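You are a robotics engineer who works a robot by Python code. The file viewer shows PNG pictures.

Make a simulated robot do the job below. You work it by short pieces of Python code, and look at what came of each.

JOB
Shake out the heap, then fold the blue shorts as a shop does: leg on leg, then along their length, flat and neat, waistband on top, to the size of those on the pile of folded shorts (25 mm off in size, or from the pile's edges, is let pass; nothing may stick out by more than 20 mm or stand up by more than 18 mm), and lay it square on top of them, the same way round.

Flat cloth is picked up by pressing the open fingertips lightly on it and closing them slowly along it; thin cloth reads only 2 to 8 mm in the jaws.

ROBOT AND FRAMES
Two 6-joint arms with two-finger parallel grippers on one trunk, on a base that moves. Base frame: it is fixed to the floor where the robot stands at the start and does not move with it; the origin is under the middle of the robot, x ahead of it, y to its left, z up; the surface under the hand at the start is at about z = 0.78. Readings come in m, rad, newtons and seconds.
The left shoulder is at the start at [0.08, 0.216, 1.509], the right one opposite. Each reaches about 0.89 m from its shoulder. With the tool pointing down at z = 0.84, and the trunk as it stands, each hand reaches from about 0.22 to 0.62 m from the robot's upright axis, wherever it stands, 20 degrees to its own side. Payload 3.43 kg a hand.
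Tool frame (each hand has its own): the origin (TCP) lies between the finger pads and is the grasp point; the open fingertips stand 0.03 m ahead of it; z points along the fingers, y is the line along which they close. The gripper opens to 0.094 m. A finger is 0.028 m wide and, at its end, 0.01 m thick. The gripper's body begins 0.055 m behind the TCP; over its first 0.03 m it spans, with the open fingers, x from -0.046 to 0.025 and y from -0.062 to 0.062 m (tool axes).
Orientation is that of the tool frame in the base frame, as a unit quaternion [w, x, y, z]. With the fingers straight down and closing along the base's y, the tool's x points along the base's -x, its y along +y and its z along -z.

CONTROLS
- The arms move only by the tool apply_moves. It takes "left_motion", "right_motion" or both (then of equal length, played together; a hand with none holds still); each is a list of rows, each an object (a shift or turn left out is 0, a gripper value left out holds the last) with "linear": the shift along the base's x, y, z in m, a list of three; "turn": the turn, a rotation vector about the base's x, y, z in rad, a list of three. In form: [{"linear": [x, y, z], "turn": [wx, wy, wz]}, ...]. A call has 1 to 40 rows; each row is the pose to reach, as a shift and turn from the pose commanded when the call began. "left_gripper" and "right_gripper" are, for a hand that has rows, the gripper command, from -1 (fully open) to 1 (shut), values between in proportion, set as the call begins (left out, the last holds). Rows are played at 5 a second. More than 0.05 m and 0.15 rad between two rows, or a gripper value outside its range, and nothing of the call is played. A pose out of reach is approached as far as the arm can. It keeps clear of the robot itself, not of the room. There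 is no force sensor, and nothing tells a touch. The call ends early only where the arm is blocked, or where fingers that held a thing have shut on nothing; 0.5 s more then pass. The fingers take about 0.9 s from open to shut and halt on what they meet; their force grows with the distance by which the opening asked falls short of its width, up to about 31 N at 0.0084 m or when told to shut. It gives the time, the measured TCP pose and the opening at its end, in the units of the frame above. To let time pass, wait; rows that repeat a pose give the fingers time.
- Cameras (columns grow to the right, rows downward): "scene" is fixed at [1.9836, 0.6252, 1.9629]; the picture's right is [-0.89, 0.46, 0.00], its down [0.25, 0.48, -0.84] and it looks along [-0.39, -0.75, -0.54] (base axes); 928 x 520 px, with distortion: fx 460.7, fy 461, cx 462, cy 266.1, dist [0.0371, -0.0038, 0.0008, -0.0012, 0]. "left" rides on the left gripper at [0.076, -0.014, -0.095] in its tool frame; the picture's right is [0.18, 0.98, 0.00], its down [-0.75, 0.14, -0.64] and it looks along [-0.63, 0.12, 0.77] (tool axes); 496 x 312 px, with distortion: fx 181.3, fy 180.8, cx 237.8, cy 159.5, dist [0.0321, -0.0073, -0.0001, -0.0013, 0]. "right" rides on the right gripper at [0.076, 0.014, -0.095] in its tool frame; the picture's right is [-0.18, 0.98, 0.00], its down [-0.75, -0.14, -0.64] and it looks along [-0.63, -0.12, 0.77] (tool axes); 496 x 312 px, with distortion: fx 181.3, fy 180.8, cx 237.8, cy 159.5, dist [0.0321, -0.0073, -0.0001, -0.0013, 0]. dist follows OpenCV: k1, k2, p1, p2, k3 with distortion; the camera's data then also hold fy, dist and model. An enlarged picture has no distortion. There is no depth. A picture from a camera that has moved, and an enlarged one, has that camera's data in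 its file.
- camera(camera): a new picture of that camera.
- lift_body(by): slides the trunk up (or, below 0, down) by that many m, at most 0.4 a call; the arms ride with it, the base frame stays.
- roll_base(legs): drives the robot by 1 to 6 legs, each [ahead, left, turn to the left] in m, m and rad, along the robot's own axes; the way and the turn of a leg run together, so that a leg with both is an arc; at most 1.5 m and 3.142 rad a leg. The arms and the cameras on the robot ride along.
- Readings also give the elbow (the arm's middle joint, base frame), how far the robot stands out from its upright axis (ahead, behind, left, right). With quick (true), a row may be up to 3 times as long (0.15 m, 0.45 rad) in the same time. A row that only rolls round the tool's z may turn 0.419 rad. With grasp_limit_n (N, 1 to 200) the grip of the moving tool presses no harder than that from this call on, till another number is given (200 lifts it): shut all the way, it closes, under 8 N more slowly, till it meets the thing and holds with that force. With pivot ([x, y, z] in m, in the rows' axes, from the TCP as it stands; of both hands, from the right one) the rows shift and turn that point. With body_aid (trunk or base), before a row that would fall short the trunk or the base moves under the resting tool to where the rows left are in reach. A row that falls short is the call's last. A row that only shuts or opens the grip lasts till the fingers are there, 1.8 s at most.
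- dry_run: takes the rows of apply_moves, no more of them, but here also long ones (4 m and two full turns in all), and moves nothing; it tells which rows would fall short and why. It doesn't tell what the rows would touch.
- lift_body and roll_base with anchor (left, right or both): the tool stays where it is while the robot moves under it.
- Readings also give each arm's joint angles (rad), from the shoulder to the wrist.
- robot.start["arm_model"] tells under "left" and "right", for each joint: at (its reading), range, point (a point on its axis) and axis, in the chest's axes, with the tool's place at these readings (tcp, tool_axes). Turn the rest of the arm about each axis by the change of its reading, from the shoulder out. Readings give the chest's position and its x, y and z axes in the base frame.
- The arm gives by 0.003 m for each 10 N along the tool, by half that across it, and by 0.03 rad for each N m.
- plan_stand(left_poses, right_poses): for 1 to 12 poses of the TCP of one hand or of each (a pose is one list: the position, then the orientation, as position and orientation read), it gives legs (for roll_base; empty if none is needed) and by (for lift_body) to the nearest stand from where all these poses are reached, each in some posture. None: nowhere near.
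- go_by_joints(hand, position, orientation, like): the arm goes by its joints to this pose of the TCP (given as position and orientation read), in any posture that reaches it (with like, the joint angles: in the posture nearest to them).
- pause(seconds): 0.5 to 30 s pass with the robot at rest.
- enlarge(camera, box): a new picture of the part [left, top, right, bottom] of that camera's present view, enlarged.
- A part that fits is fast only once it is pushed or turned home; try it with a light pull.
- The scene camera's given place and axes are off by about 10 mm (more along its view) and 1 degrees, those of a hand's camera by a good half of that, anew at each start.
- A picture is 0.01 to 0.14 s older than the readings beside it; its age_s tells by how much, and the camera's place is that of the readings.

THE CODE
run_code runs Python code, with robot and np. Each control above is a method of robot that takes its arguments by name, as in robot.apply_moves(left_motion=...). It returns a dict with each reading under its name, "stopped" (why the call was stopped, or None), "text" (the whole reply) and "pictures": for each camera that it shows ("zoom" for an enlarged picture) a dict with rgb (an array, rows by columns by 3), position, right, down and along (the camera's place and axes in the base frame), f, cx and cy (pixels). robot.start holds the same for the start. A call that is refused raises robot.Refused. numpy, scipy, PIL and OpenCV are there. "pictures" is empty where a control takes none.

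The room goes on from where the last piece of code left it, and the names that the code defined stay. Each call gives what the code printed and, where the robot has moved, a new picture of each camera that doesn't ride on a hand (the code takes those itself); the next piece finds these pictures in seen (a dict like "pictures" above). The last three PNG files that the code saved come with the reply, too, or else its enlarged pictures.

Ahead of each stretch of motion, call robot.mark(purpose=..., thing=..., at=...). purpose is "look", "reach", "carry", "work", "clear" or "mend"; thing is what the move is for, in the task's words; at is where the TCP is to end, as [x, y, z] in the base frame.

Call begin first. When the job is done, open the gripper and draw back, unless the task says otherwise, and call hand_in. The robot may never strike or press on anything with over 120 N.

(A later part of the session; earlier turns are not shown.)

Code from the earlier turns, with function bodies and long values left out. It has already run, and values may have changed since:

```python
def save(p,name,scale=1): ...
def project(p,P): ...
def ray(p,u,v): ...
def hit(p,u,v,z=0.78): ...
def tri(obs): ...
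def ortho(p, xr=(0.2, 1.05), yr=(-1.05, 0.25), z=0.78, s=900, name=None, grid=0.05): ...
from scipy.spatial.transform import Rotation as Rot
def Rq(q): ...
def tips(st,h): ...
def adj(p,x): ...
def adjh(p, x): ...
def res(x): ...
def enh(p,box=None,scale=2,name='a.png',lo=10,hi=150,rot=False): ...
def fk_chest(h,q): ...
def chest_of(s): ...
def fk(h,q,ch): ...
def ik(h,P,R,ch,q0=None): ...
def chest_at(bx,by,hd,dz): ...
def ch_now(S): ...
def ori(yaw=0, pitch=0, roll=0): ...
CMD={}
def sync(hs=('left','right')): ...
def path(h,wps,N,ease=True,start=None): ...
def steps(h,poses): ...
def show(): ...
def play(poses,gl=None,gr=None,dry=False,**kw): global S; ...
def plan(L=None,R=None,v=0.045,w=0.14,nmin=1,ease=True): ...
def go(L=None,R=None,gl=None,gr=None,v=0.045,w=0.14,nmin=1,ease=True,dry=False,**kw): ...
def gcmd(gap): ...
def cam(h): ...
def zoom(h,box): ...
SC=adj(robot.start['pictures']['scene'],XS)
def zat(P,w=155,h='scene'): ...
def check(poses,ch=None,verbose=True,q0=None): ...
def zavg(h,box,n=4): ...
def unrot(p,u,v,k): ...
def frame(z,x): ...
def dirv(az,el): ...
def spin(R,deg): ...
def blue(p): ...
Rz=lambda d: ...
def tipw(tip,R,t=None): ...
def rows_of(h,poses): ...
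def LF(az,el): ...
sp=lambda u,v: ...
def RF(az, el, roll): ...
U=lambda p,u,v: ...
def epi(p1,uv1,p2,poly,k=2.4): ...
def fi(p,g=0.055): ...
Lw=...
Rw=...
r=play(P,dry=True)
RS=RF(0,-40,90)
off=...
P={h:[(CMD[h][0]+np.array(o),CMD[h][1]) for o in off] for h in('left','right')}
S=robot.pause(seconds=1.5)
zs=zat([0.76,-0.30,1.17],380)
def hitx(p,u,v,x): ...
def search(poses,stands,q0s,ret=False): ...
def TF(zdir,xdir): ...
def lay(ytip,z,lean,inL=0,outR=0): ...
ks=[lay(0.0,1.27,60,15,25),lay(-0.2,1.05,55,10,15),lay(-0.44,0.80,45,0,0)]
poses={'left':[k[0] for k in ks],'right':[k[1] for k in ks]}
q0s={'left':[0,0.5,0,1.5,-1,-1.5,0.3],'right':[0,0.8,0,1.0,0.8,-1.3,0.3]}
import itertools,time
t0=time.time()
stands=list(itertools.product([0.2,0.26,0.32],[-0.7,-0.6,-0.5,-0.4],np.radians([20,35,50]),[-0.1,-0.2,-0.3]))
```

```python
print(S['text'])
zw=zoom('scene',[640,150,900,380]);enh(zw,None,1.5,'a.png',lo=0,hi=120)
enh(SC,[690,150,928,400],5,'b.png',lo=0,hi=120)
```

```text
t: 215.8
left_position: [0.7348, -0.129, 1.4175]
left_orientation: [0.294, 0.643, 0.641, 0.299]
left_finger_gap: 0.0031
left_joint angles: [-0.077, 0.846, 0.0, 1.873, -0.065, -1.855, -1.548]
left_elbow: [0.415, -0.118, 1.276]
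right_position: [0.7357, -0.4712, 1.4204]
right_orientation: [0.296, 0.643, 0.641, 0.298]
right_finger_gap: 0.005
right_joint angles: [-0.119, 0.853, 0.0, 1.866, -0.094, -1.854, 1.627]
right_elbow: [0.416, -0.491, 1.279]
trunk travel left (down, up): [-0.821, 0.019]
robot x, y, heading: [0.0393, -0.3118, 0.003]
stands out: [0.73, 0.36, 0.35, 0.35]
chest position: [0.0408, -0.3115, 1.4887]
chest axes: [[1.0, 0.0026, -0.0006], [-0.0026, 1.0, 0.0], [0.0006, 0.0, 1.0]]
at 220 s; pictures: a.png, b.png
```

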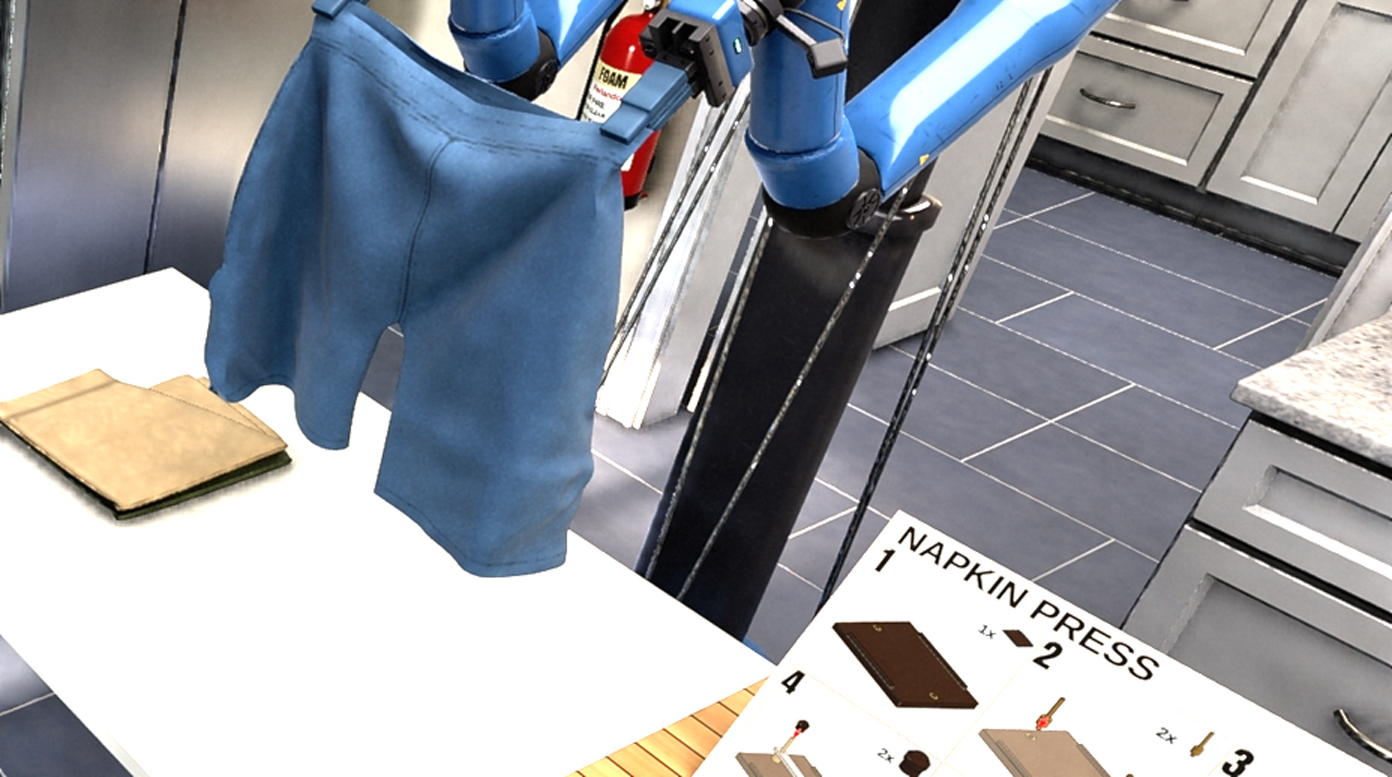

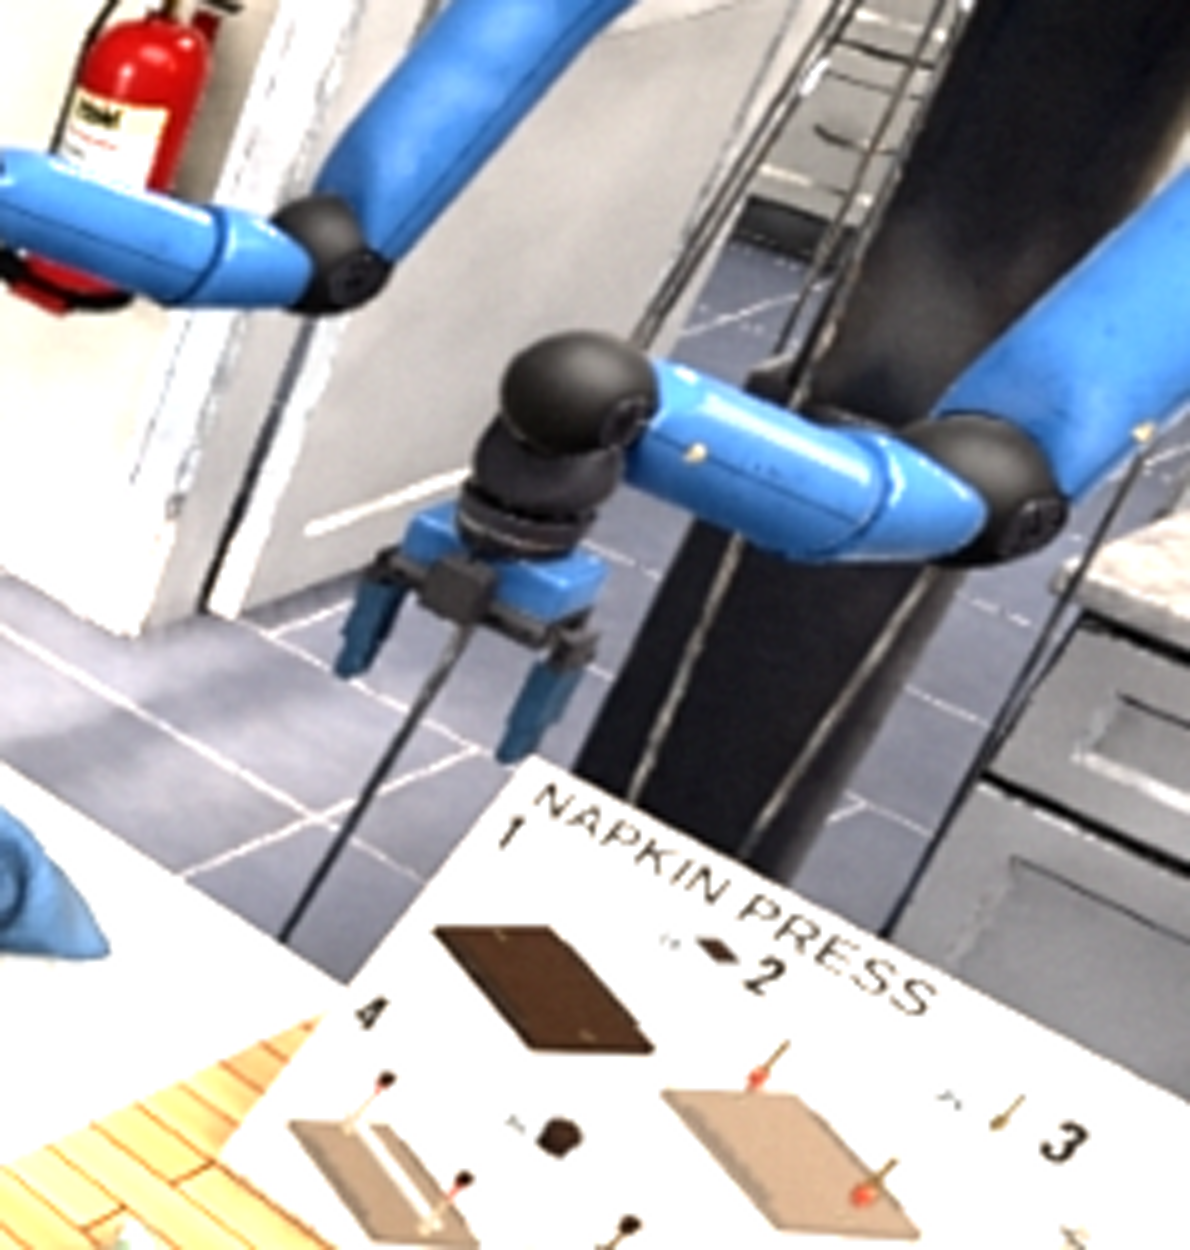

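```python
def hitplane(p,u,v,P0,n):
    d=ray(p,u,v);return p['position']+d*((np.array(P0)-p['position'])@n)/(d@n)
ax=np.array([0.0393,-0.3118,0])
for az,uvs in[(-45,[(740,125),(600,385)]),(135,[(1035,80),(820,608)])]:
    for uv in uvs:
        X=hitplane(zw,uv[0]/1.5,uv[1]/1.5,ax,dirv(az+90,0));print(az,np.round(X-ax,3),round(np.linalg.norm((X-ax)[:2]),3))
for uv in[(770,220),(650,575),(905,190),(680,598)]:
    d=ray(zw,uv[0]/1.5,uv[1]/1.5)
    print(uv,[np.round(hit(zw,uv[0]/1.5,uv[1]/1.5,z)-ax,2) for z in((1.1,1.15,1.2) if uv[1]<300 else (0.6,0.65,0.7))])
for uv in[(640,565),(745,635),(750,640),(775,662)]:
    X=hitplane(zw,uv[0]/1.5,uv[1]/1.5,ax,dirv(26,0));print(np.round(X-ax,3))
zw2=zoom('scene',[700,60,928,188]);enh(zw2,None,1.4,'a.png',lo=0,hi=120)
```

```text
-45 [ 0.07  -0.07   1.179] 0.099
-45 [ 0.11  -0.11   0.791] 0.155
135 [-0.127  0.127  1.268] 0.18
135 [-0.15   0.15   0.482] 0.212
(770, 220) [array([0.11, 0.02, 1.1 ]), array([0.21, 0.08, 1.15]), array([0.32, 0.13, 1.2 ])]
(650, 575) [array([0.15, 0.06, 0.6 ]), array([0.22, 0.1 , 0.65]), array([0.28, 0.13, 0.7 ])]
(905, 190) [array([-0.12,  0.05,  1.1 ]), array([0.  , 0.1 , 1.15]), array([0.12, 0.15, 1.2 ])]
(680, 598) [array([0.16, 0.11, 0.6 ]), array([0.22, 0.14, 0.65]), array([0.29, 0.17, 0.7 ])]
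[ 0.011 -0.023  0.499]
[-0.056  0.114  0.443]
[-0.059  0.122  0.438]
[-0.076  0.156  0.417]
at 223 s; pictures: a.png
```

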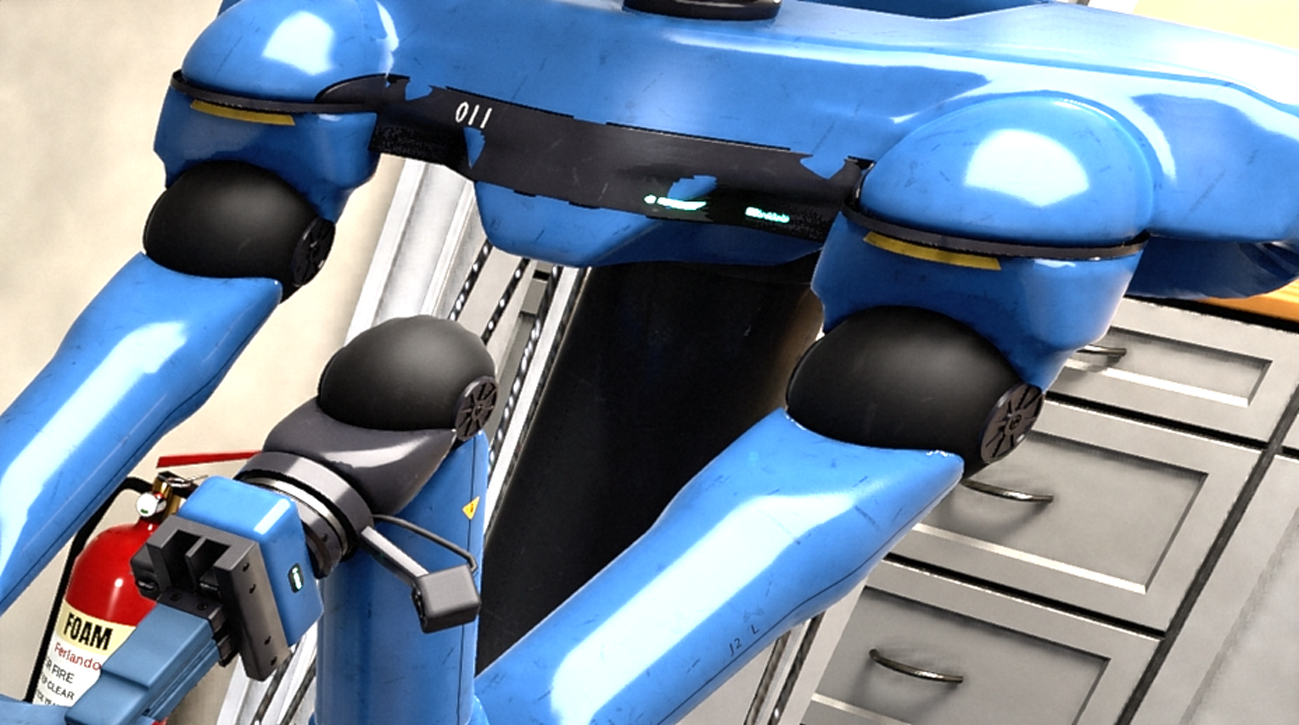

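```python
def plane(p,a,b,k=1.5):
    n=np.cross(ray(p,a[0]/k,a[1]/k),ray(p,b[0]/k,b[1]/k));n/=np.linalg.norm(n);return n,n@(p['position']-ax)
M=np.diag([1,-1,1.])
for Rr in[((722,120),(600,385)),((742,125),(603,385))]:
  for Ll in[((770,220),(650,575)),((905,190),(680,598))]:
    n1,d1=plane(zw,*Rr);n2,d2=plane(zw,*Ll);n2=M@n2
    print([np.round(np.linalg.solve(np.array([n1,n2,[0,0,1]]),[d1,d2,z]),3) for z in(1.4,0.78,0.3)])
```

```text
[array([ 0.147, -0.032,  1.4  ]), array([ 0.183, -0.073,  0.78 ]), array([ 0.211, -0.105,  0.3  ])]
[array([-0.018, -0.117,  1.4  ]), array([ 0.11 , -0.111,  0.78 ]), array([ 0.209, -0.106,  0.3  ])]
[array([ 0.113, -0.015,  1.4  ]), array([ 0.182, -0.073,  0.78 ]), array([ 0.236, -0.118,  0.3  ])]
[array([-0.064, -0.099,  1.4  ]), array([ 0.106, -0.109,  0.78 ]), array([ 0.238, -0.117,  0.3  ])]
at 223 s; pictures: none, as the robot has not moved
```

```python
XC=0.755;HW=0.174
def lay(ytip,z,lean,inL=0,outR=0):
    f=lambda a:frame([np.sin(np.radians(a)),np.sin(np.radians(lean)),-np.cos(np.radians(lean))],[-1,0,0])
    return tipw([XC-HW,ytip,z],f(inL)),tipw([XC+HW,ytip,z],f(outR))
t0=time.time()
for name,ks in dict(a=[lay(0.015,1.29,45,5,15),lay(-0.1,1.16,45,5,15),lay(-0.26,1.01,45,5,10),lay(-0.425,0.80,45,0,0)],
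                    b=[lay(0.015,1.29,35,5,20),lay(-0.1,1.16,30,5,15),lay(-0.26,1.01,30,5,10),lay(-0.425,0.80,35,0,5)]).items():
    poses={'left':[k[0] for k in ks],'right':[k[1] for k in ks]}
    stands=list(itertools.product([0.2,0.23],[-0.6,-0.55,-0.5],np.radians([30,40,50,60]),[-0.02,-0.1,-0.16]))
    print(name)
    for r_ in search(poses,stands,q0s)[:12]:print([float(a) for a in r_[:4]],[float(a) for a in r_[4]])
print(time.time()-t0)
```

```text
a
[0.12, 0.09, 1.04, 0.0] [0.2, -0.6, 1.05, -0.16]
[0.08, 0.07, 1.02, 0.0] [0.23, -0.6, 1.05, -0.16]
[0.07, 0.16, 1.07, 0.0] [0.23, -0.6, 0.87, -0.1]
[0.01, 0.06, 1.02, 0.0] [0.23, -0.55, 1.05, -0.16]
[0.0, 0.09, 1.04, 0.0063] [0.2, -0.55, 0.87, -0.16]
[-0.08, 0.15, 1.08, 0.0015] [0.23, -0.55, 0.87, -0.1]
[-0.08, 0.14, 1.09, 0.0021] [0.23, -0.6, 1.05, -0.1]
[-0.08, 0.08, 1.04, 0.0024] [0.2, -0.55, 1.05, -0.16]
b
[0.01, 0.1, 1.08, 0.0] [0.23, -0.6, 1.05, -0.1]
[-0.08, 0.12, 1.1, 0.0014] [0.2, -0.6, 1.05, -0.1]
[-0.08, 0.1, 1.09, 0.0098] [0.2, -0.55, 1.05, -0.1]
7.585798740386963
at 223 s; pictures: none, as the robot has not moved
```

```python
def detail(poses,stn,q0s):
    ch=chest_at(*stn);pts={}
    for h,ps in poses.items():
        q=np.array(q0s[h],float);pts[h]=[]
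        for p,R in ps:
            q,e,m=ik(h,p,R,ch,q);a=fk(h,q,ch);pts[h].append([a[2][1],a[2][3],a[2][5],a[0]])
            print(h,np.round(p,2),'e %.3f'%e,np.round(q,2),'el',np.round(a[2][3],2),'wr',np.round(a[2][5],2))
    if len(poses)==2:
        t=np.linspace(0,1,7)[:,None];o=[]
        for A_,B_ in zip(pts['left'],pts['right']):
            a=np.vstack([A_[i]*(1-t)+A_[i+1]*t for i in range(3)]);b=np.vstack([B_[i]*(1-t)+B_[i+1]*t for i in range(3)])
            o.append(round(float(np.linalg.norm(a[:,None]-b[None],axis=2).min()),2))
        print('arm dist',o)
ks=[lay(0.015,1.29,55,0,25),lay(-0.1,1.16,52,0,22),lay(-0.26,1.01,48,0,15),lay(-0.425,0.80,42,0,12)]
poses={'left':[k[0] for k in ks],'right':[k[1] for k in ks]}
detail(poses,(0.23,-0.58,np.radians(48),-0.11),q0s)
```

```text
left [ 0.58 -0.01  1.31] e 0.000 [-0.43  0.83  0.    1.73 -0.91 -1.87 -1.01] el [ 0.39 -0.26  1.18] wr [ 0.58 -0.18  1.42]
left [ 0.58 -0.12  1.18] e 0.000 [-0.64  0.53  0.    1.82 -0.96 -1.91 -0.75] el [ 0.34 -0.33  1.11] wr [ 0.58 -0.29  1.3 ]
left [ 0.58 -0.28  1.03] e 0.000 [-0.96  0.34  0.    1.65 -0.91 -1.94 -0.25] el [ 0.28 -0.4   1.07] wr [ 0.58 -0.43  1.17]
left [ 0.58 -0.45  0.82] e 0.000 [-1.26  0.5   0.    0.78 -0.66 -1.63  0.5 ] el [ 0.31 -0.46  1.1 ] wr [ 0.58 -0.58  0.97]
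right [ 0.92 -0.01  1.31] e 0.000 [-0.07  1.15  0.    0.95  0.18 -1.1   1.12] el [ 0.66 -0.39  1.28] wr [ 0.84 -0.16  1.41]
right [ 0.92 -0.12  1.18] e 0.000 [ 0.07  0.75  0.    1.39  0.31 -1.22  0.98] el [ 0.64 -0.47  1.16] wr [ 0.85 -0.27  1.3 ]
right [ 0.92 -0.28  1.03] e 0.000 [ 0.33  0.41  0.    1.54  0.56 -1.27  0.64] el [ 0.6  -0.58  1.08] wr [ 0.87 -0.43  1.16]
right [ 0.92 -0.44  0.82] e 0.000 [ 0.64  0.29  0.    1.11  0.74 -1.11  0.03] el [ 0.58 -0.64  1.06] wr [ 0.88 -0.58  0.97]
arm dist [0.21, 0.2, 0.15, 0.1]
at 223 s; pictures: none, as the robot has not moved
```

```python
def lay2(ytip,z,leanL,inL,leanR,outR):
    f=lambda lean,a:frame([np.tan(np.radians(a)),np.sin(np.radians(lean)),-np.cos(np.radians(lean))],[-1,0,0])
    return tipw([XC-HW,ytip,z],f(leanL,inL)),tipw([XC+HW,ytip,z],f(leanR,outR))
ks=[lay2(0.015,1.29,50,12,45,20),lay2(-0.1,1.16,45,15,42,16),lay2(-0.26,1.01,38,18,40,12),lay2(-0.425,0.80,30,20,35,5)]
poses={'left':[k[0] for k in ks],'right':[k[1] for k in ks]}
for stn in[(0.23,-0.58,np.radians(45),-0.10),(0.23,-0.55,np.radians(38),-0.12)]:
    detail(poses,stn,q0s)
```

```text
left [ 0.57 -0.01  1.31] e 0.000 [-0.3   0.75  0.    1.92 -0.64 -1.9  -1.05] el [ 0.38 -0.24  1.17] wr [ 0.53 -0.16  1.44]
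left [ 0.57 -0.12  1.18] e 0.000 [-0.51  0.41  0.    2.08 -0.66 -1.85 -0.78] el [ 0.31 -0.32  1.09] wr [ 0.52 -0.26  1.32]
left [ 0.57 -0.28  1.03] e 0.000 [-0.86  0.13  0.    1.98 -0.66 -1.73 -0.28] el [ 0.22 -0.38  1.05] wr [ 0.51 -0.4   1.19]
left [ 0.57 -0.44  0.82] e 0.000 [-1.21  0.14  0.    1.34 -0.62 -1.38  0.42] el [ 0.21 -0.41  1.06] wr [ 0.5  -0.54  0.99]
right [ 0.92 -0.    1.31] e 0.000 [-0.13  1.37  0.    0.55  0.15 -1.09  1.05] el [ 0.66 -0.39  1.37] wr [ 0.85 -0.14  1.45]
right [ 0.92 -0.12  1.18] e 0.000 [ 0.    0.89  0.    1.18  0.27 -1.34  0.93] el [ 0.65 -0.46  1.21] wr [ 0.86 -0.25  1.33]
right [ 0.92 -0.28  1.03] e 0.000 [ 0.24  0.5   0.    1.43  0.45 -1.36  0.66] el [ 0.62 -0.57  1.11] wr [ 0.88 -0.41  1.19]
right [ 0.93 -0.44  0.82] e 0.000 [ 0.54  0.42  0.    0.95  0.62 -1.18  0.08] el [ 0.61 -0.63  1.09] wr [ 0.91 -0.56  0.99]
arm dist [0.24, 0.25, 0.21, 0.18]
left [ 0.57 -0.01  1.31] e 0.003 [-0.24  0.74  0.    2.08 -0.73 -2.01 -1.12] el [ 0.41 -0.22  1.15] wr [ 0.53 -0.16  1.43]
left [ 0.57 -0.12  1.18] e 0.000 [-0.47  0.39  0.    2.21 -0.74 -1.97 -0.82] el [ 0.33 -0.3   1.07] wr [ 0.52 -0.26  1.32]
left [ 0.57 -0.28  1.03] e 0.000 [-0.85  0.1   0.    2.09 -0.72 -1.85 -0.25] el [ 0.23 -0.34  1.03] wr [ 0.51 -0.4   1.19]
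left [ 0.57 -0.44  0.82] e 0.000 [-1.2   0.12  0.    1.43 -0.62 -1.51  0.47] el [ 0.23 -0.37  1.03] wr [ 0.5  -0.54  0.99]
right [ 0.92 -0.    1.31] e 0.000 [-0.23  1.45  0.    0.44  0.17 -1.06  1.02] el [ 0.65 -0.39  1.38] wr [ 0.85 -0.14  1.45]
right [ 0.92 -0.12  1.18] e 0.000 [-0.1   0.93  0.    1.16  0.28 -1.37  0.92] el [ 0.65 -0.45  1.2 ] wr [ 0.86 -0.25  1.33]
right [ 0.92 -0.28  1.03] e 0.000 [ 0.14  0.54  0.    1.43  0.46 -1.41  0.66] el [ 0.61 -0.56  1.1 ] wr [ 0.88 -0.41  1.19]
right [ 0.93 -0.44  0.82] e 0.000 [ 0.44  0.44  0.    0.98  0.61 -1.23  0.1 ] el [ 0.61 -0.63  1.08] wr [ 0.91 -0.56  0.99]
arm dist [0.24, 0.25, 0.2, 0.17]
at 223 s; pictures: none, as the robot has not moved
```

```python
def rel(pose,frm,to,dz=0):
    Rr=Rot.from_euler('z',to[2]-frm[2]).as_matrix()
    return (np.array([to[0],to[1],dz])+Rr@(pose[0]-np.array([frm[0],frm[1],0])),Rr@pose[1])
def arc(to):
    b=S['robot x, y, heading'];th=to[2]-b[2]
    d=Rot.from_euler('z',-b[2]-th/2).as_matrix()@np.array([to[0]-b[0],to[1]-b[1],0])
    k=1 if abs(th)<1e-4 else (th/2)/np.sin(th/2)
    return [float(d[0]*k),float(d[1]*k),float(th)]
ST=(0.225,-0.58,np.radians(45))
kL,kR=lay2(-0.06,1.35,52,12,48,18)
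b=S['robot x, y, heading']
P=plan(L=[rel(kL,ST,b,0.08)],R=[rel(kR,ST,b,0.08)],nmin=12);check(P)
print('hand dist',np.round([np.linalg.norm(a[0]+a[1][:,2]*0.03-b_[0]-b_[1][:,2]*0.03) for a,b_ in zip(P['left'],P['right'])],3))
r=play(P,dry=True);print(arc(ST))
if 'every row' in r['text']:
    robot.mark(purpose='carry',thing='blue shorts: lay flat on the table',at=[0.58,-0.45,0.82])
    play(P)
    S=robot.roll_base(legs=[arc(ST)]);print(S['text']);sync()
    zs=zat([0.76,-0.1,1.12],400);enh(zs,None,1.4,'b.png',hi=150)
```

```text
left N 12 err 0.0066 margin 0.00 dq 0.08 qmin [-0.48  0.83  0.    1.88 -0.86 -2.01 -1.51] qmax [-0.09  0.85  0.    2.01 -0.09 -1.86 -1.13] elbow zmin 1.27
right N 12 err 0.0000 margin 0.18 dq 0.09 qmin [-0.11  0.87  0.    1.06 -0.08 -1.82  1.04] qmax [-0.03  1.22  0.    1.83  0.26 -1.44  1.6 ] elbow zmin 1.28
hand dist [0.337 0.332 0.326 0.322 0.319 0.318 0.32  0.324 0.33  0.336 0.343 0.348]
left hand would fall short: row 10, 11, 12 (row 10: joint 5 at its end (1 is at the shoulder); short by 0.012 m and 0.052 rad; no clear posture reaches the last pose from here; it does with the base 0.0 m ahead and 0.1 to the left; it does with the tool turned by [0.192, -0.07, 0.175] rad about the base axes; with body_aid the robot looks for a place from which the rows are in reach)
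[0.07022796860615603, -0.32723469203424804, 0.7823981633974483]
at 225 s; pictures: scene
```

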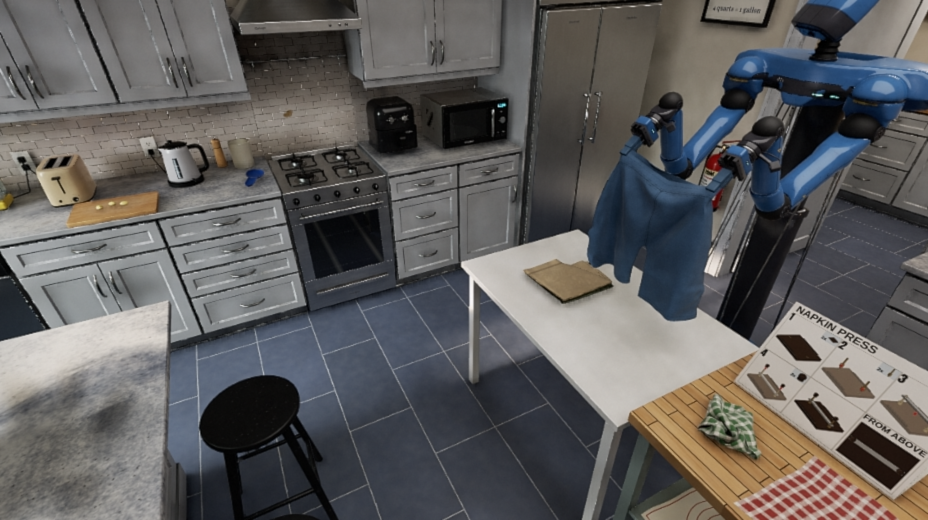

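```python
def keepdist(P,d0,d1):
    n=len(P['left'])
    for i in range(n):
        (a,Ra),(b_,Rb)=P['left'][i],P['right'][i]
        ta,tb=a+Ra[:,2]*0.03,b_+Rb[:,2]*0.03;u=(ta-tb);L_=np.linalg.norm(u);u/=L_
        e=(d0+(d1-d0)*(i+1)/n-L_)/2
        P['left'][i]=(a+u*e,Ra);P['right'][i]=(b_-u*e,Rb)
    return P
kL,kR=lay2(-0.045,1.335,58,17,50,18)
P=keepdist(plan(L=[rel(kL,ST,b,0.08)],R=[rel(kR,ST,b,0.08)],nmin=12),0.342,0.348);check(P)
r=play(P,dry=True);print(arc(ST))
if 'every row' in r['text']:
    robot.mark(purpose='carry',thing='blue shorts: lay flat on the table',at=[0.58,-0.45,0.82])
    play(P)
    S=robot.roll_base(legs=[arc(ST)]);print(S['text']);sync()
    zs=zat([0.76,-0.1,1.12],400);enh(zs,None,1.4,'b.png',hi=150)
```

```text
left N 12 err 0.0000 margin 0.12 dq 0.08 qmin [-0.45  0.74  0.    1.88 -0.78 -1.89 -1.52] qmax [-0.09  0.84  0.    2.1  -0.08 -1.85 -1.13] elbow zmin 1.24
right N 12 err 0.0000 margin 0.19 dq 0.09 qmin [-0.11  0.87  0.    1.03 -0.07 -1.82  1.04] qmax [-0.04  1.2   0.    1.83  0.28 -1.36  1.6 ] elbow zmin 1.28
every row is in reach
[0.07022796860615603, -0.32723469203424804, 0.7823981633974483]
left [0.6446, -0.1946, 1.4279] err [-0.001  -0.0002 -0.0023] 0.012 gap 0.0031 q [-0.447, 0.733, 0.0, 2.089, -0.777, -1.895, -1.14] el [0.363, -0.212, 1.244]
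right [0.8936, -0.4375, 1.4333] err [-0.0002  0.0001 -0.    ] 0.007 gap 0.0053 q [-0.044, 1.199, 0.0, 1.042, 0.269, -1.37, 1.052] el [0.471, -0.511, 1.392]
t 228.5 stopped None base [0.0393, -0.3118, 0.001] chest z 1.4888
t: 231.9
left_position: [0.5733, -0.0698, 1.4279]
left_orientation: [0.126, 0.078, 0.867, 0.476]
left_finger_gap: 0.0031
left_joint angles: [-0.447, 0.733, 0.0, 2.089, -0.777, -1.895, -1.14]
left_elbow: [0.384, -0.279, 1.244]
right_position: [0.9213, -0.0684, 1.4331]
right_orientation: [0.142, 0.072, 0.896, 0.415]
right_finger_gap: 0.005
right_joint angles: [-0.044, 1.199, 0.0, 1.042, 0.269, -1.37, 1.052]
right_elbow: [0.671, -0.416, 1.392]
trunk travel left (down, up): [-0.82, 0.02]
robot x, y, heading: [0.224, -0.5786, 0.776]
stands out: [0.89, 0.38, 0.37, 0.36]
chest position: [0.2256, -0.5769, 1.4887]
chest axes: [[0.7107, 0.7035, -0.001], [-0.7035, 0.7107, 0.0008], [0.0013, 0.0001, 1.0]]
at 233 s; pictures: scene, b.png
```

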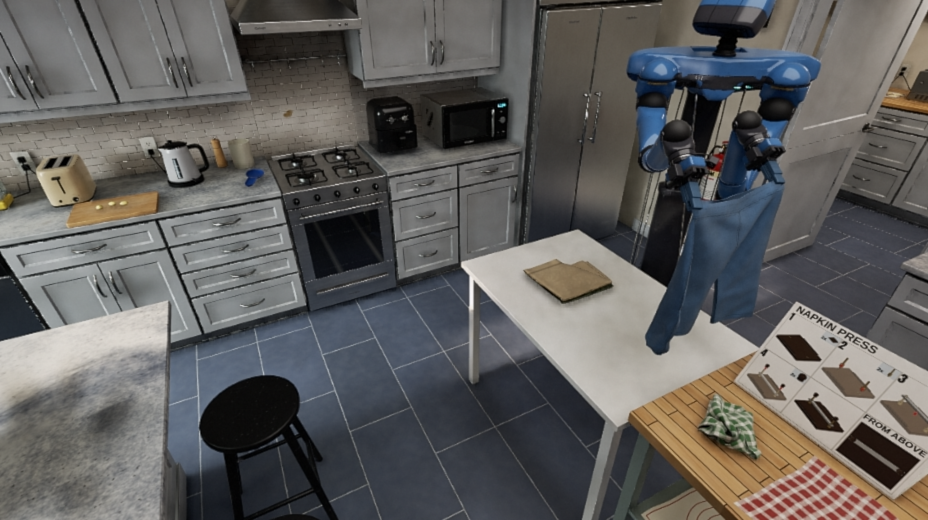

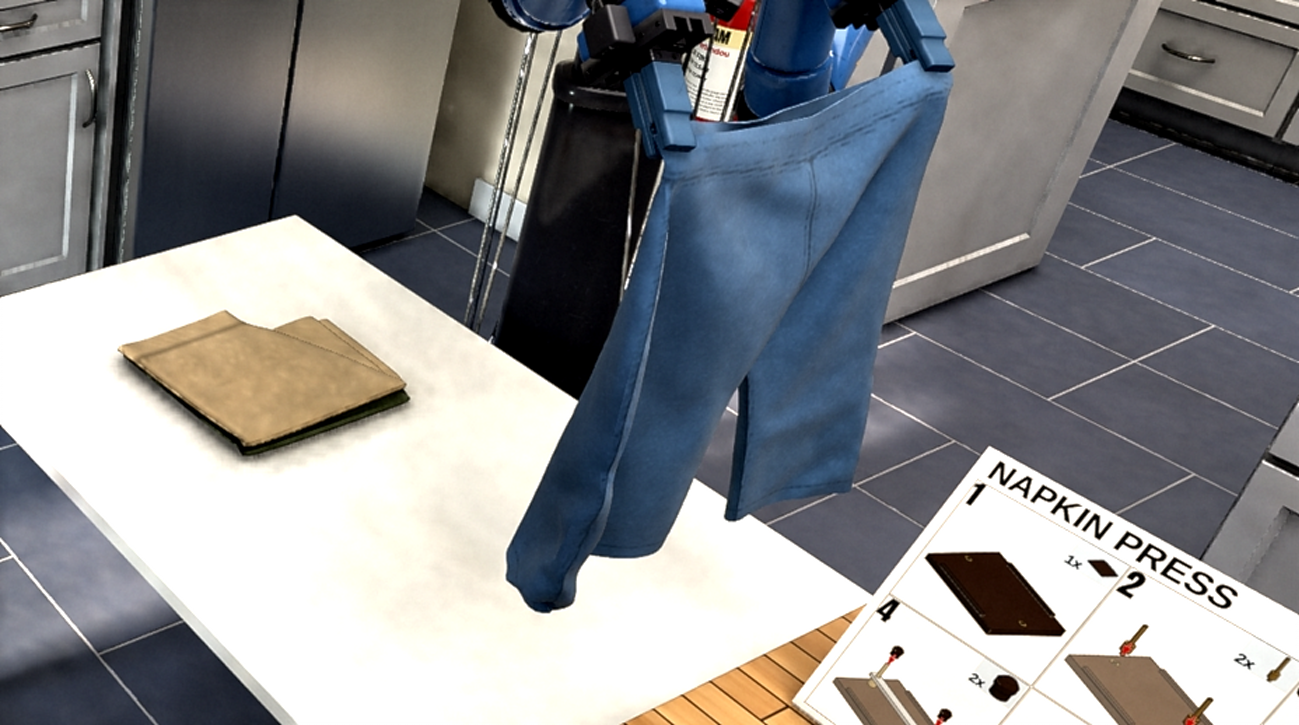

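```python
S=robot.lift_body(by=-0.08);sync();show()
l=cam('left');enh(l,None,2.4,'l.png',hi=200)
rr=cam('right');enh(rr,None,2.4,'r.png',hi=200)
zs=zat([0.76,-0.05,0.98],260);enh(zs,None,1.4,'b.png',hi=190)
```

```text
left [0.5727, -0.0692, 1.3484] err [0. 0. 0.] 0.0 gap 0.0031 q [-0.447, 0.731, 0.0, 2.089, -0.777, -1.895, -1.14] el [0.384, -0.279, 1.165]
right [0.9205, -0.0678, 1.3538] err [0. 0. 0.] 0.0 gap 0.005 q [-0.044, 1.199, 0.0, 1.042, 0.269, -1.37, 1.052] el [0.671, -0.416, 1.313]
t 237.4 stopped None base [0.224, -0.5785, 0.776] chest z 1.4097
at 239 s; pictures: scene, l.png, r.png, b.png
```

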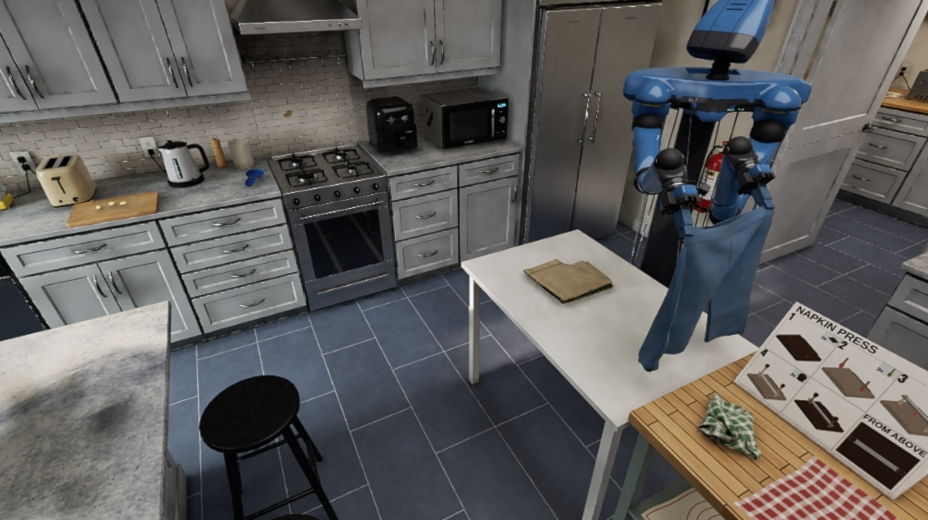

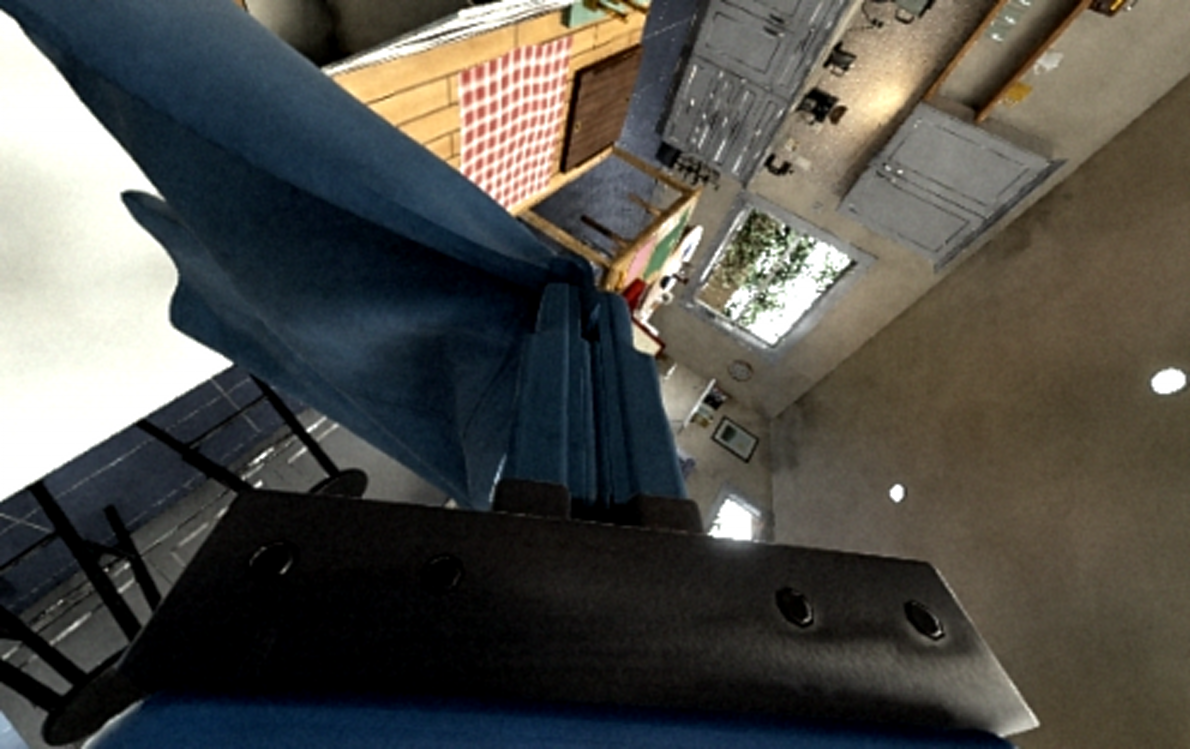

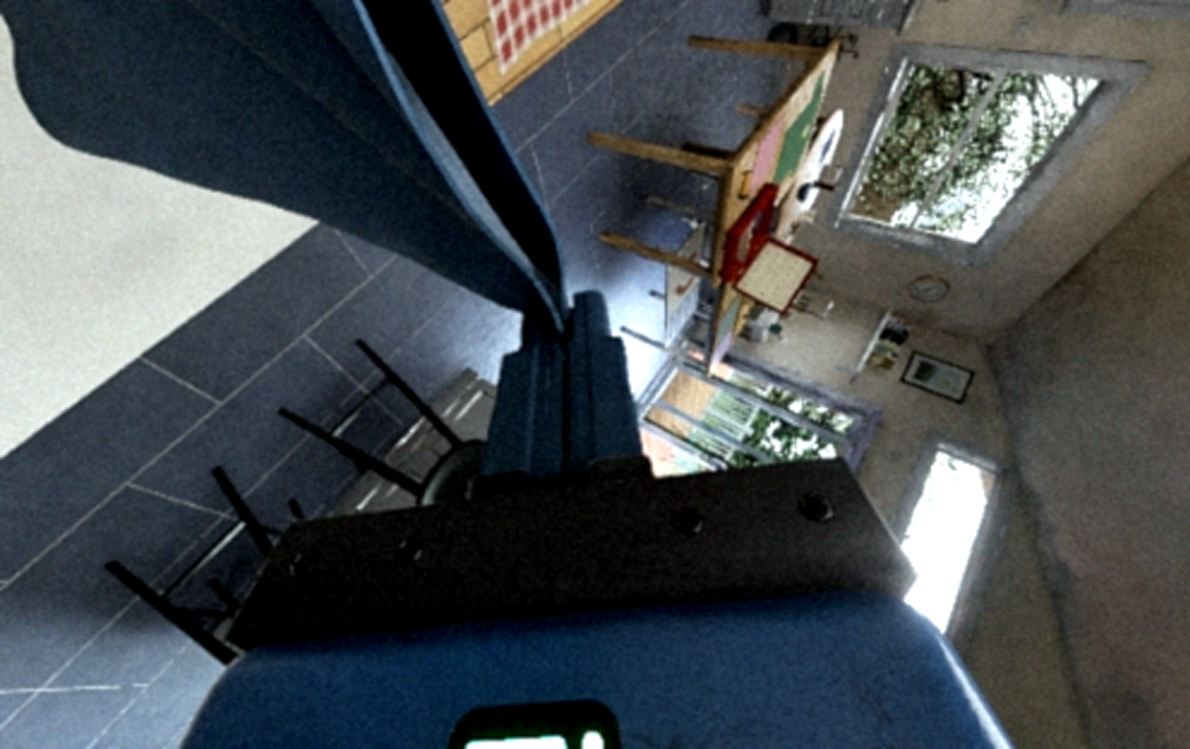

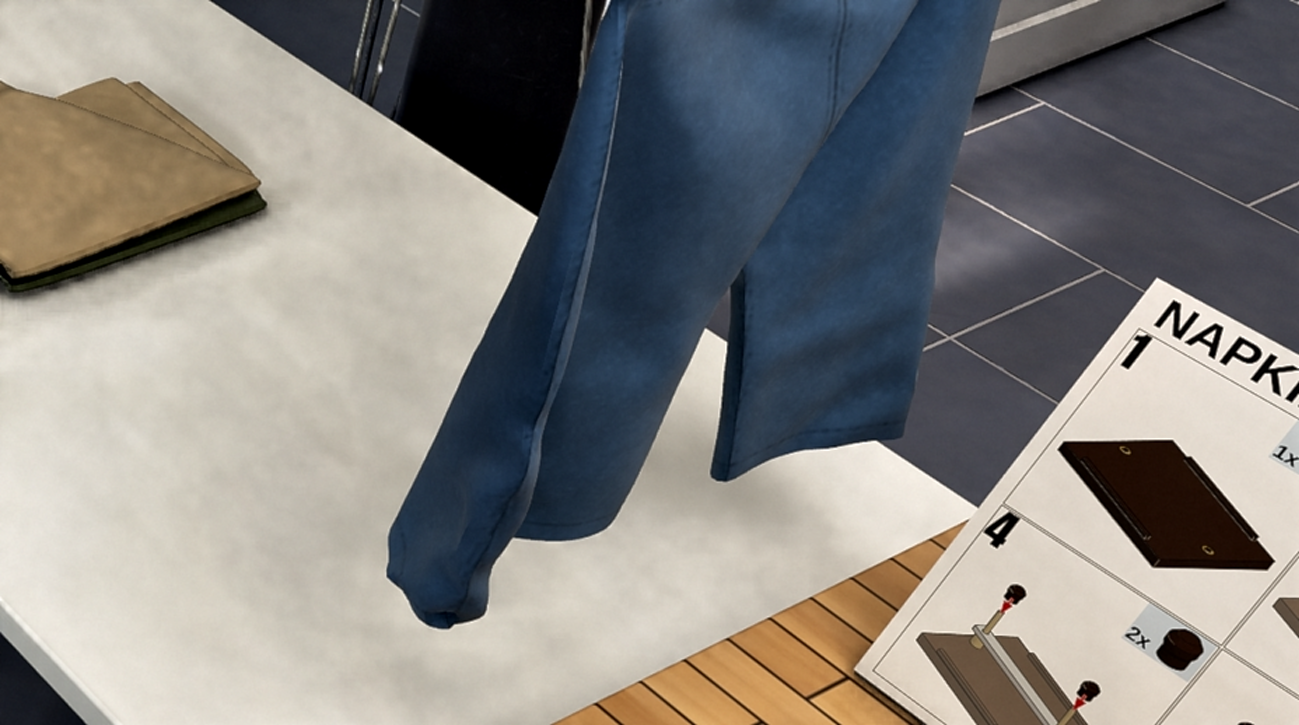

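```python
XC=0.752
ks=[lay2(0.005,1.285,52,14,46,20),lay2(-0.015,1.235,50,14,45,19),lay2(-0.11,1.155,45,15,42,16),lay2(-0.265,1.02,38,18,40,12)]
P=keepdist(plan(L=[k[0] for k in ks],R=[k[1] for k in ks],v=0.03),0.348,0.350);check(P)
r=play(P,dry=True)
if 'every row' in r['text']:
    play(P)
    zs=zat([0.76,-0.12,0.86],260);enh(zs,None,1.4,'b.png',hi=190)
    l=cam('left');enh(l,None,2.4,'l.png',hi=200)
```

```text
left N 20 err 0.0000 margin 0.12 dq 0.06 qmin [-0.87  0.15  0.    1.98 -0.74 -1.89 -1.12] qmax [-0.32  0.73  0.    2.09 -0.64 -1.77 -0.28] elbow zmin 1.05
right N 20 err 0.0000 margin 0.61 dq 0.10 qmin [-0.12  0.51  0.    0.67  0.17 -1.39  0.66] qmax [ 0.24  1.31  0.    1.45  0.46 -1.13  1.05] elbow zmin 1.11
every row is in reach
left [0.5674, -0.2833, 1.042] err [-0.0003 -0.0007 -0.0005] 0.004 gap 0.0031 q [-0.878, 0.147, 0.0, 1.991, -0.677, -1.765, -0.274] el [0.218, -0.376, 1.057]
right [0.9201, -0.2832, 1.0427] err [-0.0007  0.0007  0.0002] 0.006 gap 0.005 q [0.25, 0.504, 0.0, 1.454, 0.461, -1.391, 0.663] el [0.611, -0.569, 1.111]
t 244.0 stopped None base [0.224, -0.5785, 0.776] chest z 1.4096
at 244 s; pictures: scene, b.png, l.png
```

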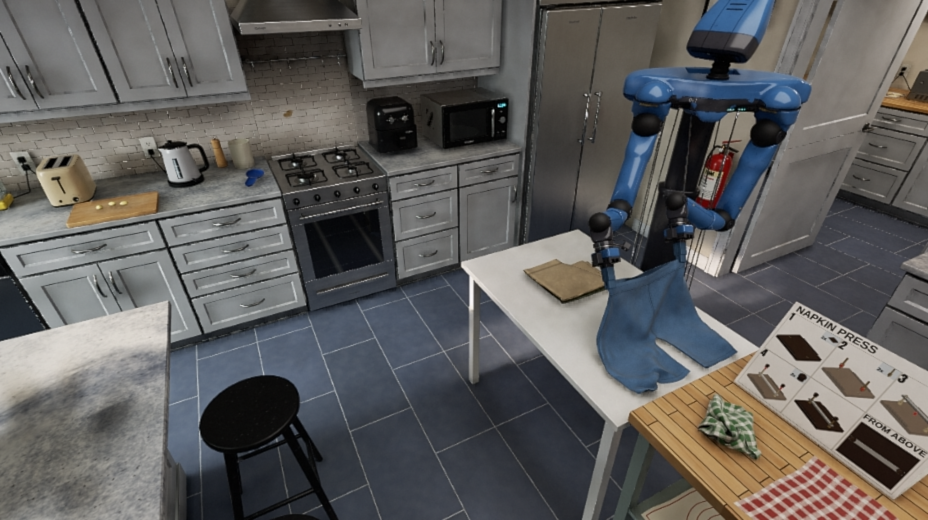

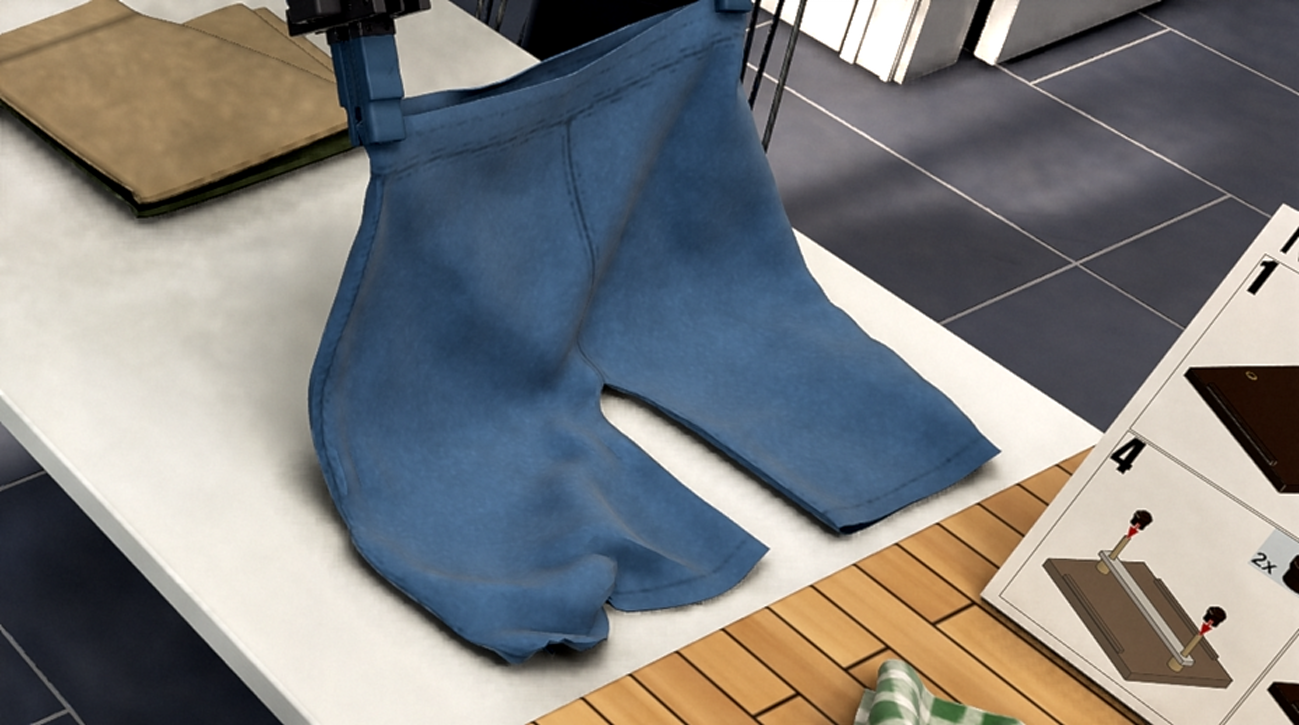

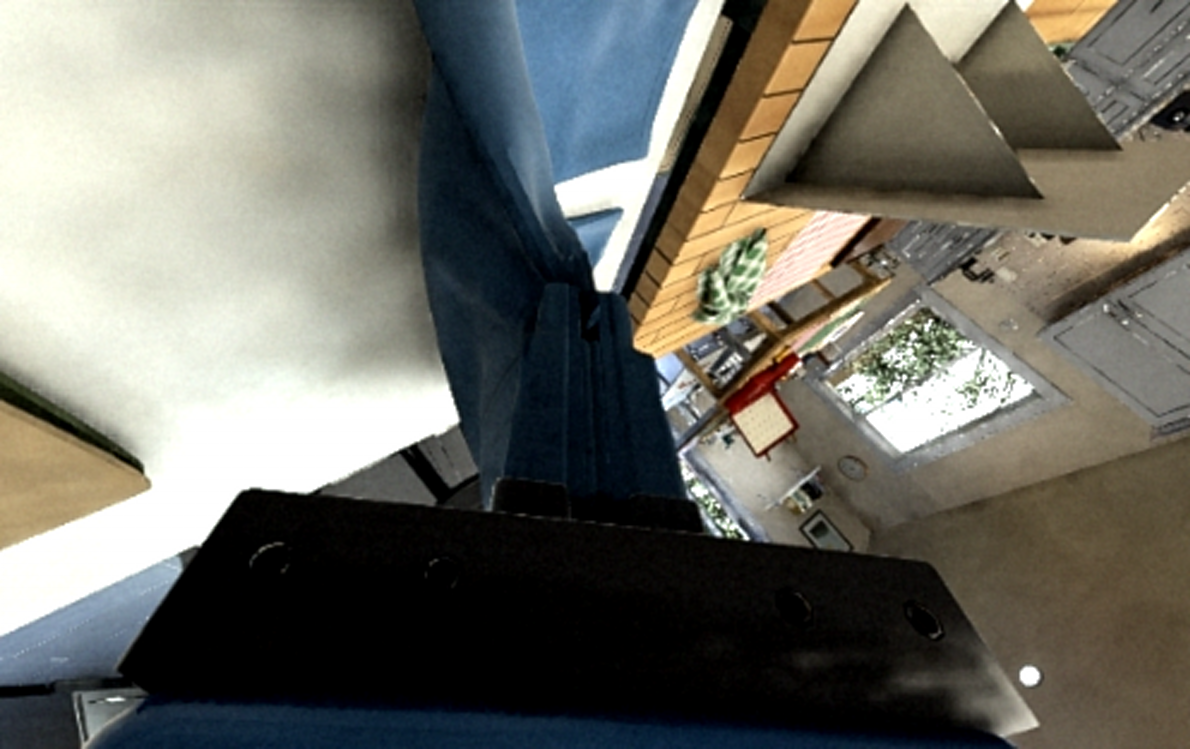

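```python
ks=[lay2(-0.375,0.895,36,19,38,8),lay2(-0.437,0.801,35,18,36,5)]
P=keepdist(plan(L=[k[0] for k in ks],R=[k[1] for k in ks],v=0.03),0.350,0.350);o=check(P)
r=play(P,dry=True)
if 'every row' in r['text']:
    play(P)
    zs=zat([0.76,-0.22,0.80],240);enh(zs,None,1.4,'b.png',hi=190)
    ortho(zs,(0.4,1.15),(-0.6,0.1),z=0.785,s=1300,name='o.png');
```

```text
left N 12 err 0.0000 margin 0.25 dq 0.09 qmin [-1.26  0.1   0.    1.23 -0.69 -1.75 -0.24] qmax [-0.89  0.21  0.    1.98 -0.68 -1.45  0.47] elbow zmin 1.05
right N 12 err 0.0000 margin 0.62 dq 0.07 qmin [ 0.26  0.38  0.    0.94  0.47 -1.39  0.05] qmax [ 0.56  0.49  0.    1.45  0.64 -1.19  0.64] elbow zmin 1.08
left hand would fall short: row 4, 5, 6, 7, 8, 9, 10, 11, 12 (row 4: the arm would meet the robot's body; short by 0.013 m and 0.0 rad; no clear posture reaches the last pose from here; it does with the base -0.141 m ahead and -0.141 to the left; with body_aid the robot looks for a place from which the rows are in reach)
at 244 s; pictures: scene
```

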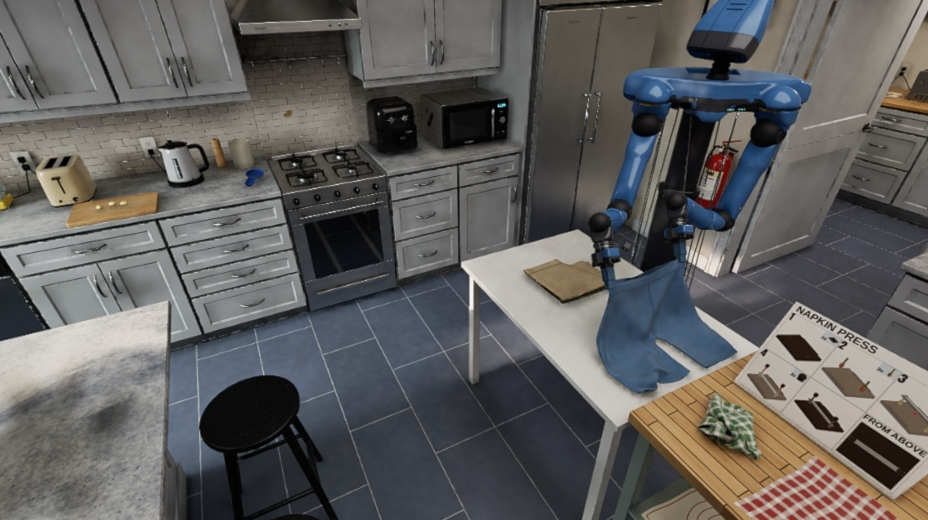

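```python
def wires(stn):
    bx,by,hd,dz=stn;Rr=Rot.from_euler('z',hd).as_matrix();t=np.linspace(0,1,40)[:,None];W=[]
    for s_ in(1,-1):
        for top in([0.14,0.03*s_,1.42+dz],[-0.03,0.11*s_,1.42+dz]):
            W.append(np.array(top)*(1-t)+np.array([0.22,0.11*s_,0.3])*t)
    return np.vstack(W)@Rr.T+[bx,by,0]
def evalst(poses,stn,q0s):
    ch=chest_at(*stn);W=wires(stn);t=np.linspace(0,1,8)[:,None];out={};segs={}
    for h,ps in poses.items():
        q=np.array(q0s[h],float);E=[];Mg=[];D=[];segs[h]=[];Z=[]
        for p,R in ps:
            q,e,m=ik(h,p,R,ch,q);a=fk(h,q,ch);k=[a[2][1],a[2][3],a[2][5],a[0]]
            sg=np.vstack([k[i]*(1-t)+k[i+1]*t for i in range(3)]);segs[h].append(sg)
            E.append(e);Mg.append(min(m,q[3]-0.3));D.append(np.linalg.norm(sg[3:,None]-W[None],axis=2).min());Z.append(k[1][2])
        out[h]=dict(e=np.array(E),m=np.array(Mg),w=np.array(D),z=np.array(Z))
    if len(poses)==2: out['d']=np.array([np.linalg.norm(a[:,None]-b_[None],axis=2).min() for a,b_ in zip(segs['left'],segs['right'])])
    return out
def stand_now(): b=S['robot x, y, heading'];return (b[0],b[1],b[2],S['chest position'][2]-1.5103)
def qnow(): return {h:S[h+'_joint angles'] for h in('left','right')}
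print(np.round(evalst(P,stand_now(),qnow())['left']['w'],3))
def summary(o):
    hs=[h for h in('left','right') if h in o]
    return dict(e=round(float(max(o[h]['e'].max() for h in hs)),3),m=round(float(min(o[h]['m'].min() for h in hs)),2),w=round(float(min(o[h]['w'].min() for h in hs)),3),z=round(float(min(o[h]['z'].min() for h in hs)),2),d=round(float(o['d'].min()),2) if 'd' in o else None)
ks=[lay2(-0.33,0.945,35,12,38,12),lay2(-0.437,0.801,30,5,36,15)]
poses={'left':[k[0] for k in ks],'right':[k[1] for k in ks]}
for x_,y_,th,dz in itertools.product([0.224,0.18],[-0.58],[10,20,30],[-0.1,-0.18]):
    print(x_,y_,th,dz,summary(evalst(poses,(x_,y_,np.radians(th),dz),qnow())))
```

```text
[0.046 0.041 0.036 0.032 0.027 0.021 0.016 0.015 0.018 0.013 0.012 0.014]
0.224 -0.58 10 -0.1 {'e': 0.019, 'm': -0.08, 'w': 0.059, 'z': 1.04, 'd': 0.2}
0.224 -0.58 10 -0.18 {'e': 0.017, 'm': 0.0, 'w': 0.059, 'z': 0.96, 'd': 0.14}
0.224 -0.58 20 -0.1 {'e': 0.0, 'm': 0.12, 'w': 0.04, 'z': 1.04, 'd': 0.17}
0.224 -0.58 20 -0.18 {'e': 0.013, 'm': 0.0, 'w': 0.041, 'z': 0.97, 'd': 0.13}
0.224 -0.58 30 -0.1 {'e': 0.0, 'm': 0.16, 'w': 0.025, 'z': 1.05, 'd': 0.14}
0.224 -0.58 30 -0.18 {'e': 0.006, 'm': 0.0, 'w': 0.023, 'z': 0.97, 'd': 0.11}
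0.18 -0.58 10 -0.1 {'e': 0.048, 'm': -0.08, 'w': 0.07, 'z': 1.04, 'd': 0.18}
0.18 -0.58 10 -0.18 {'e': 0.012, 'm': -0.08, 'w': 0.07, 'z': 0.97, 'd': 0.17}
0.18 -0.58 20 -0.1 {'e': 0.021, 'm': -0.08, 'w': 0.053, 'z': 1.05, 'd': 0.19}
0.18 -0.58 20 -0.18 {'e': 0.006, 'm': 0.0, 'w': 0.052, 'z': 0.97, 'd': 0.13}
0.18 -0.58 30 -0.1 {'e': 0.0, 'm': 0.14, 'w': 0.031, 'z': 1.06, 'd': 0.16}
0.18 -0.58 30 -0.18 {'e': 0.0, 'm': 0.01, 'w': 0.027, 'z': 0.98, 'd': 0.11}
at 244 s; pictures: none, as the robot has not moved
```

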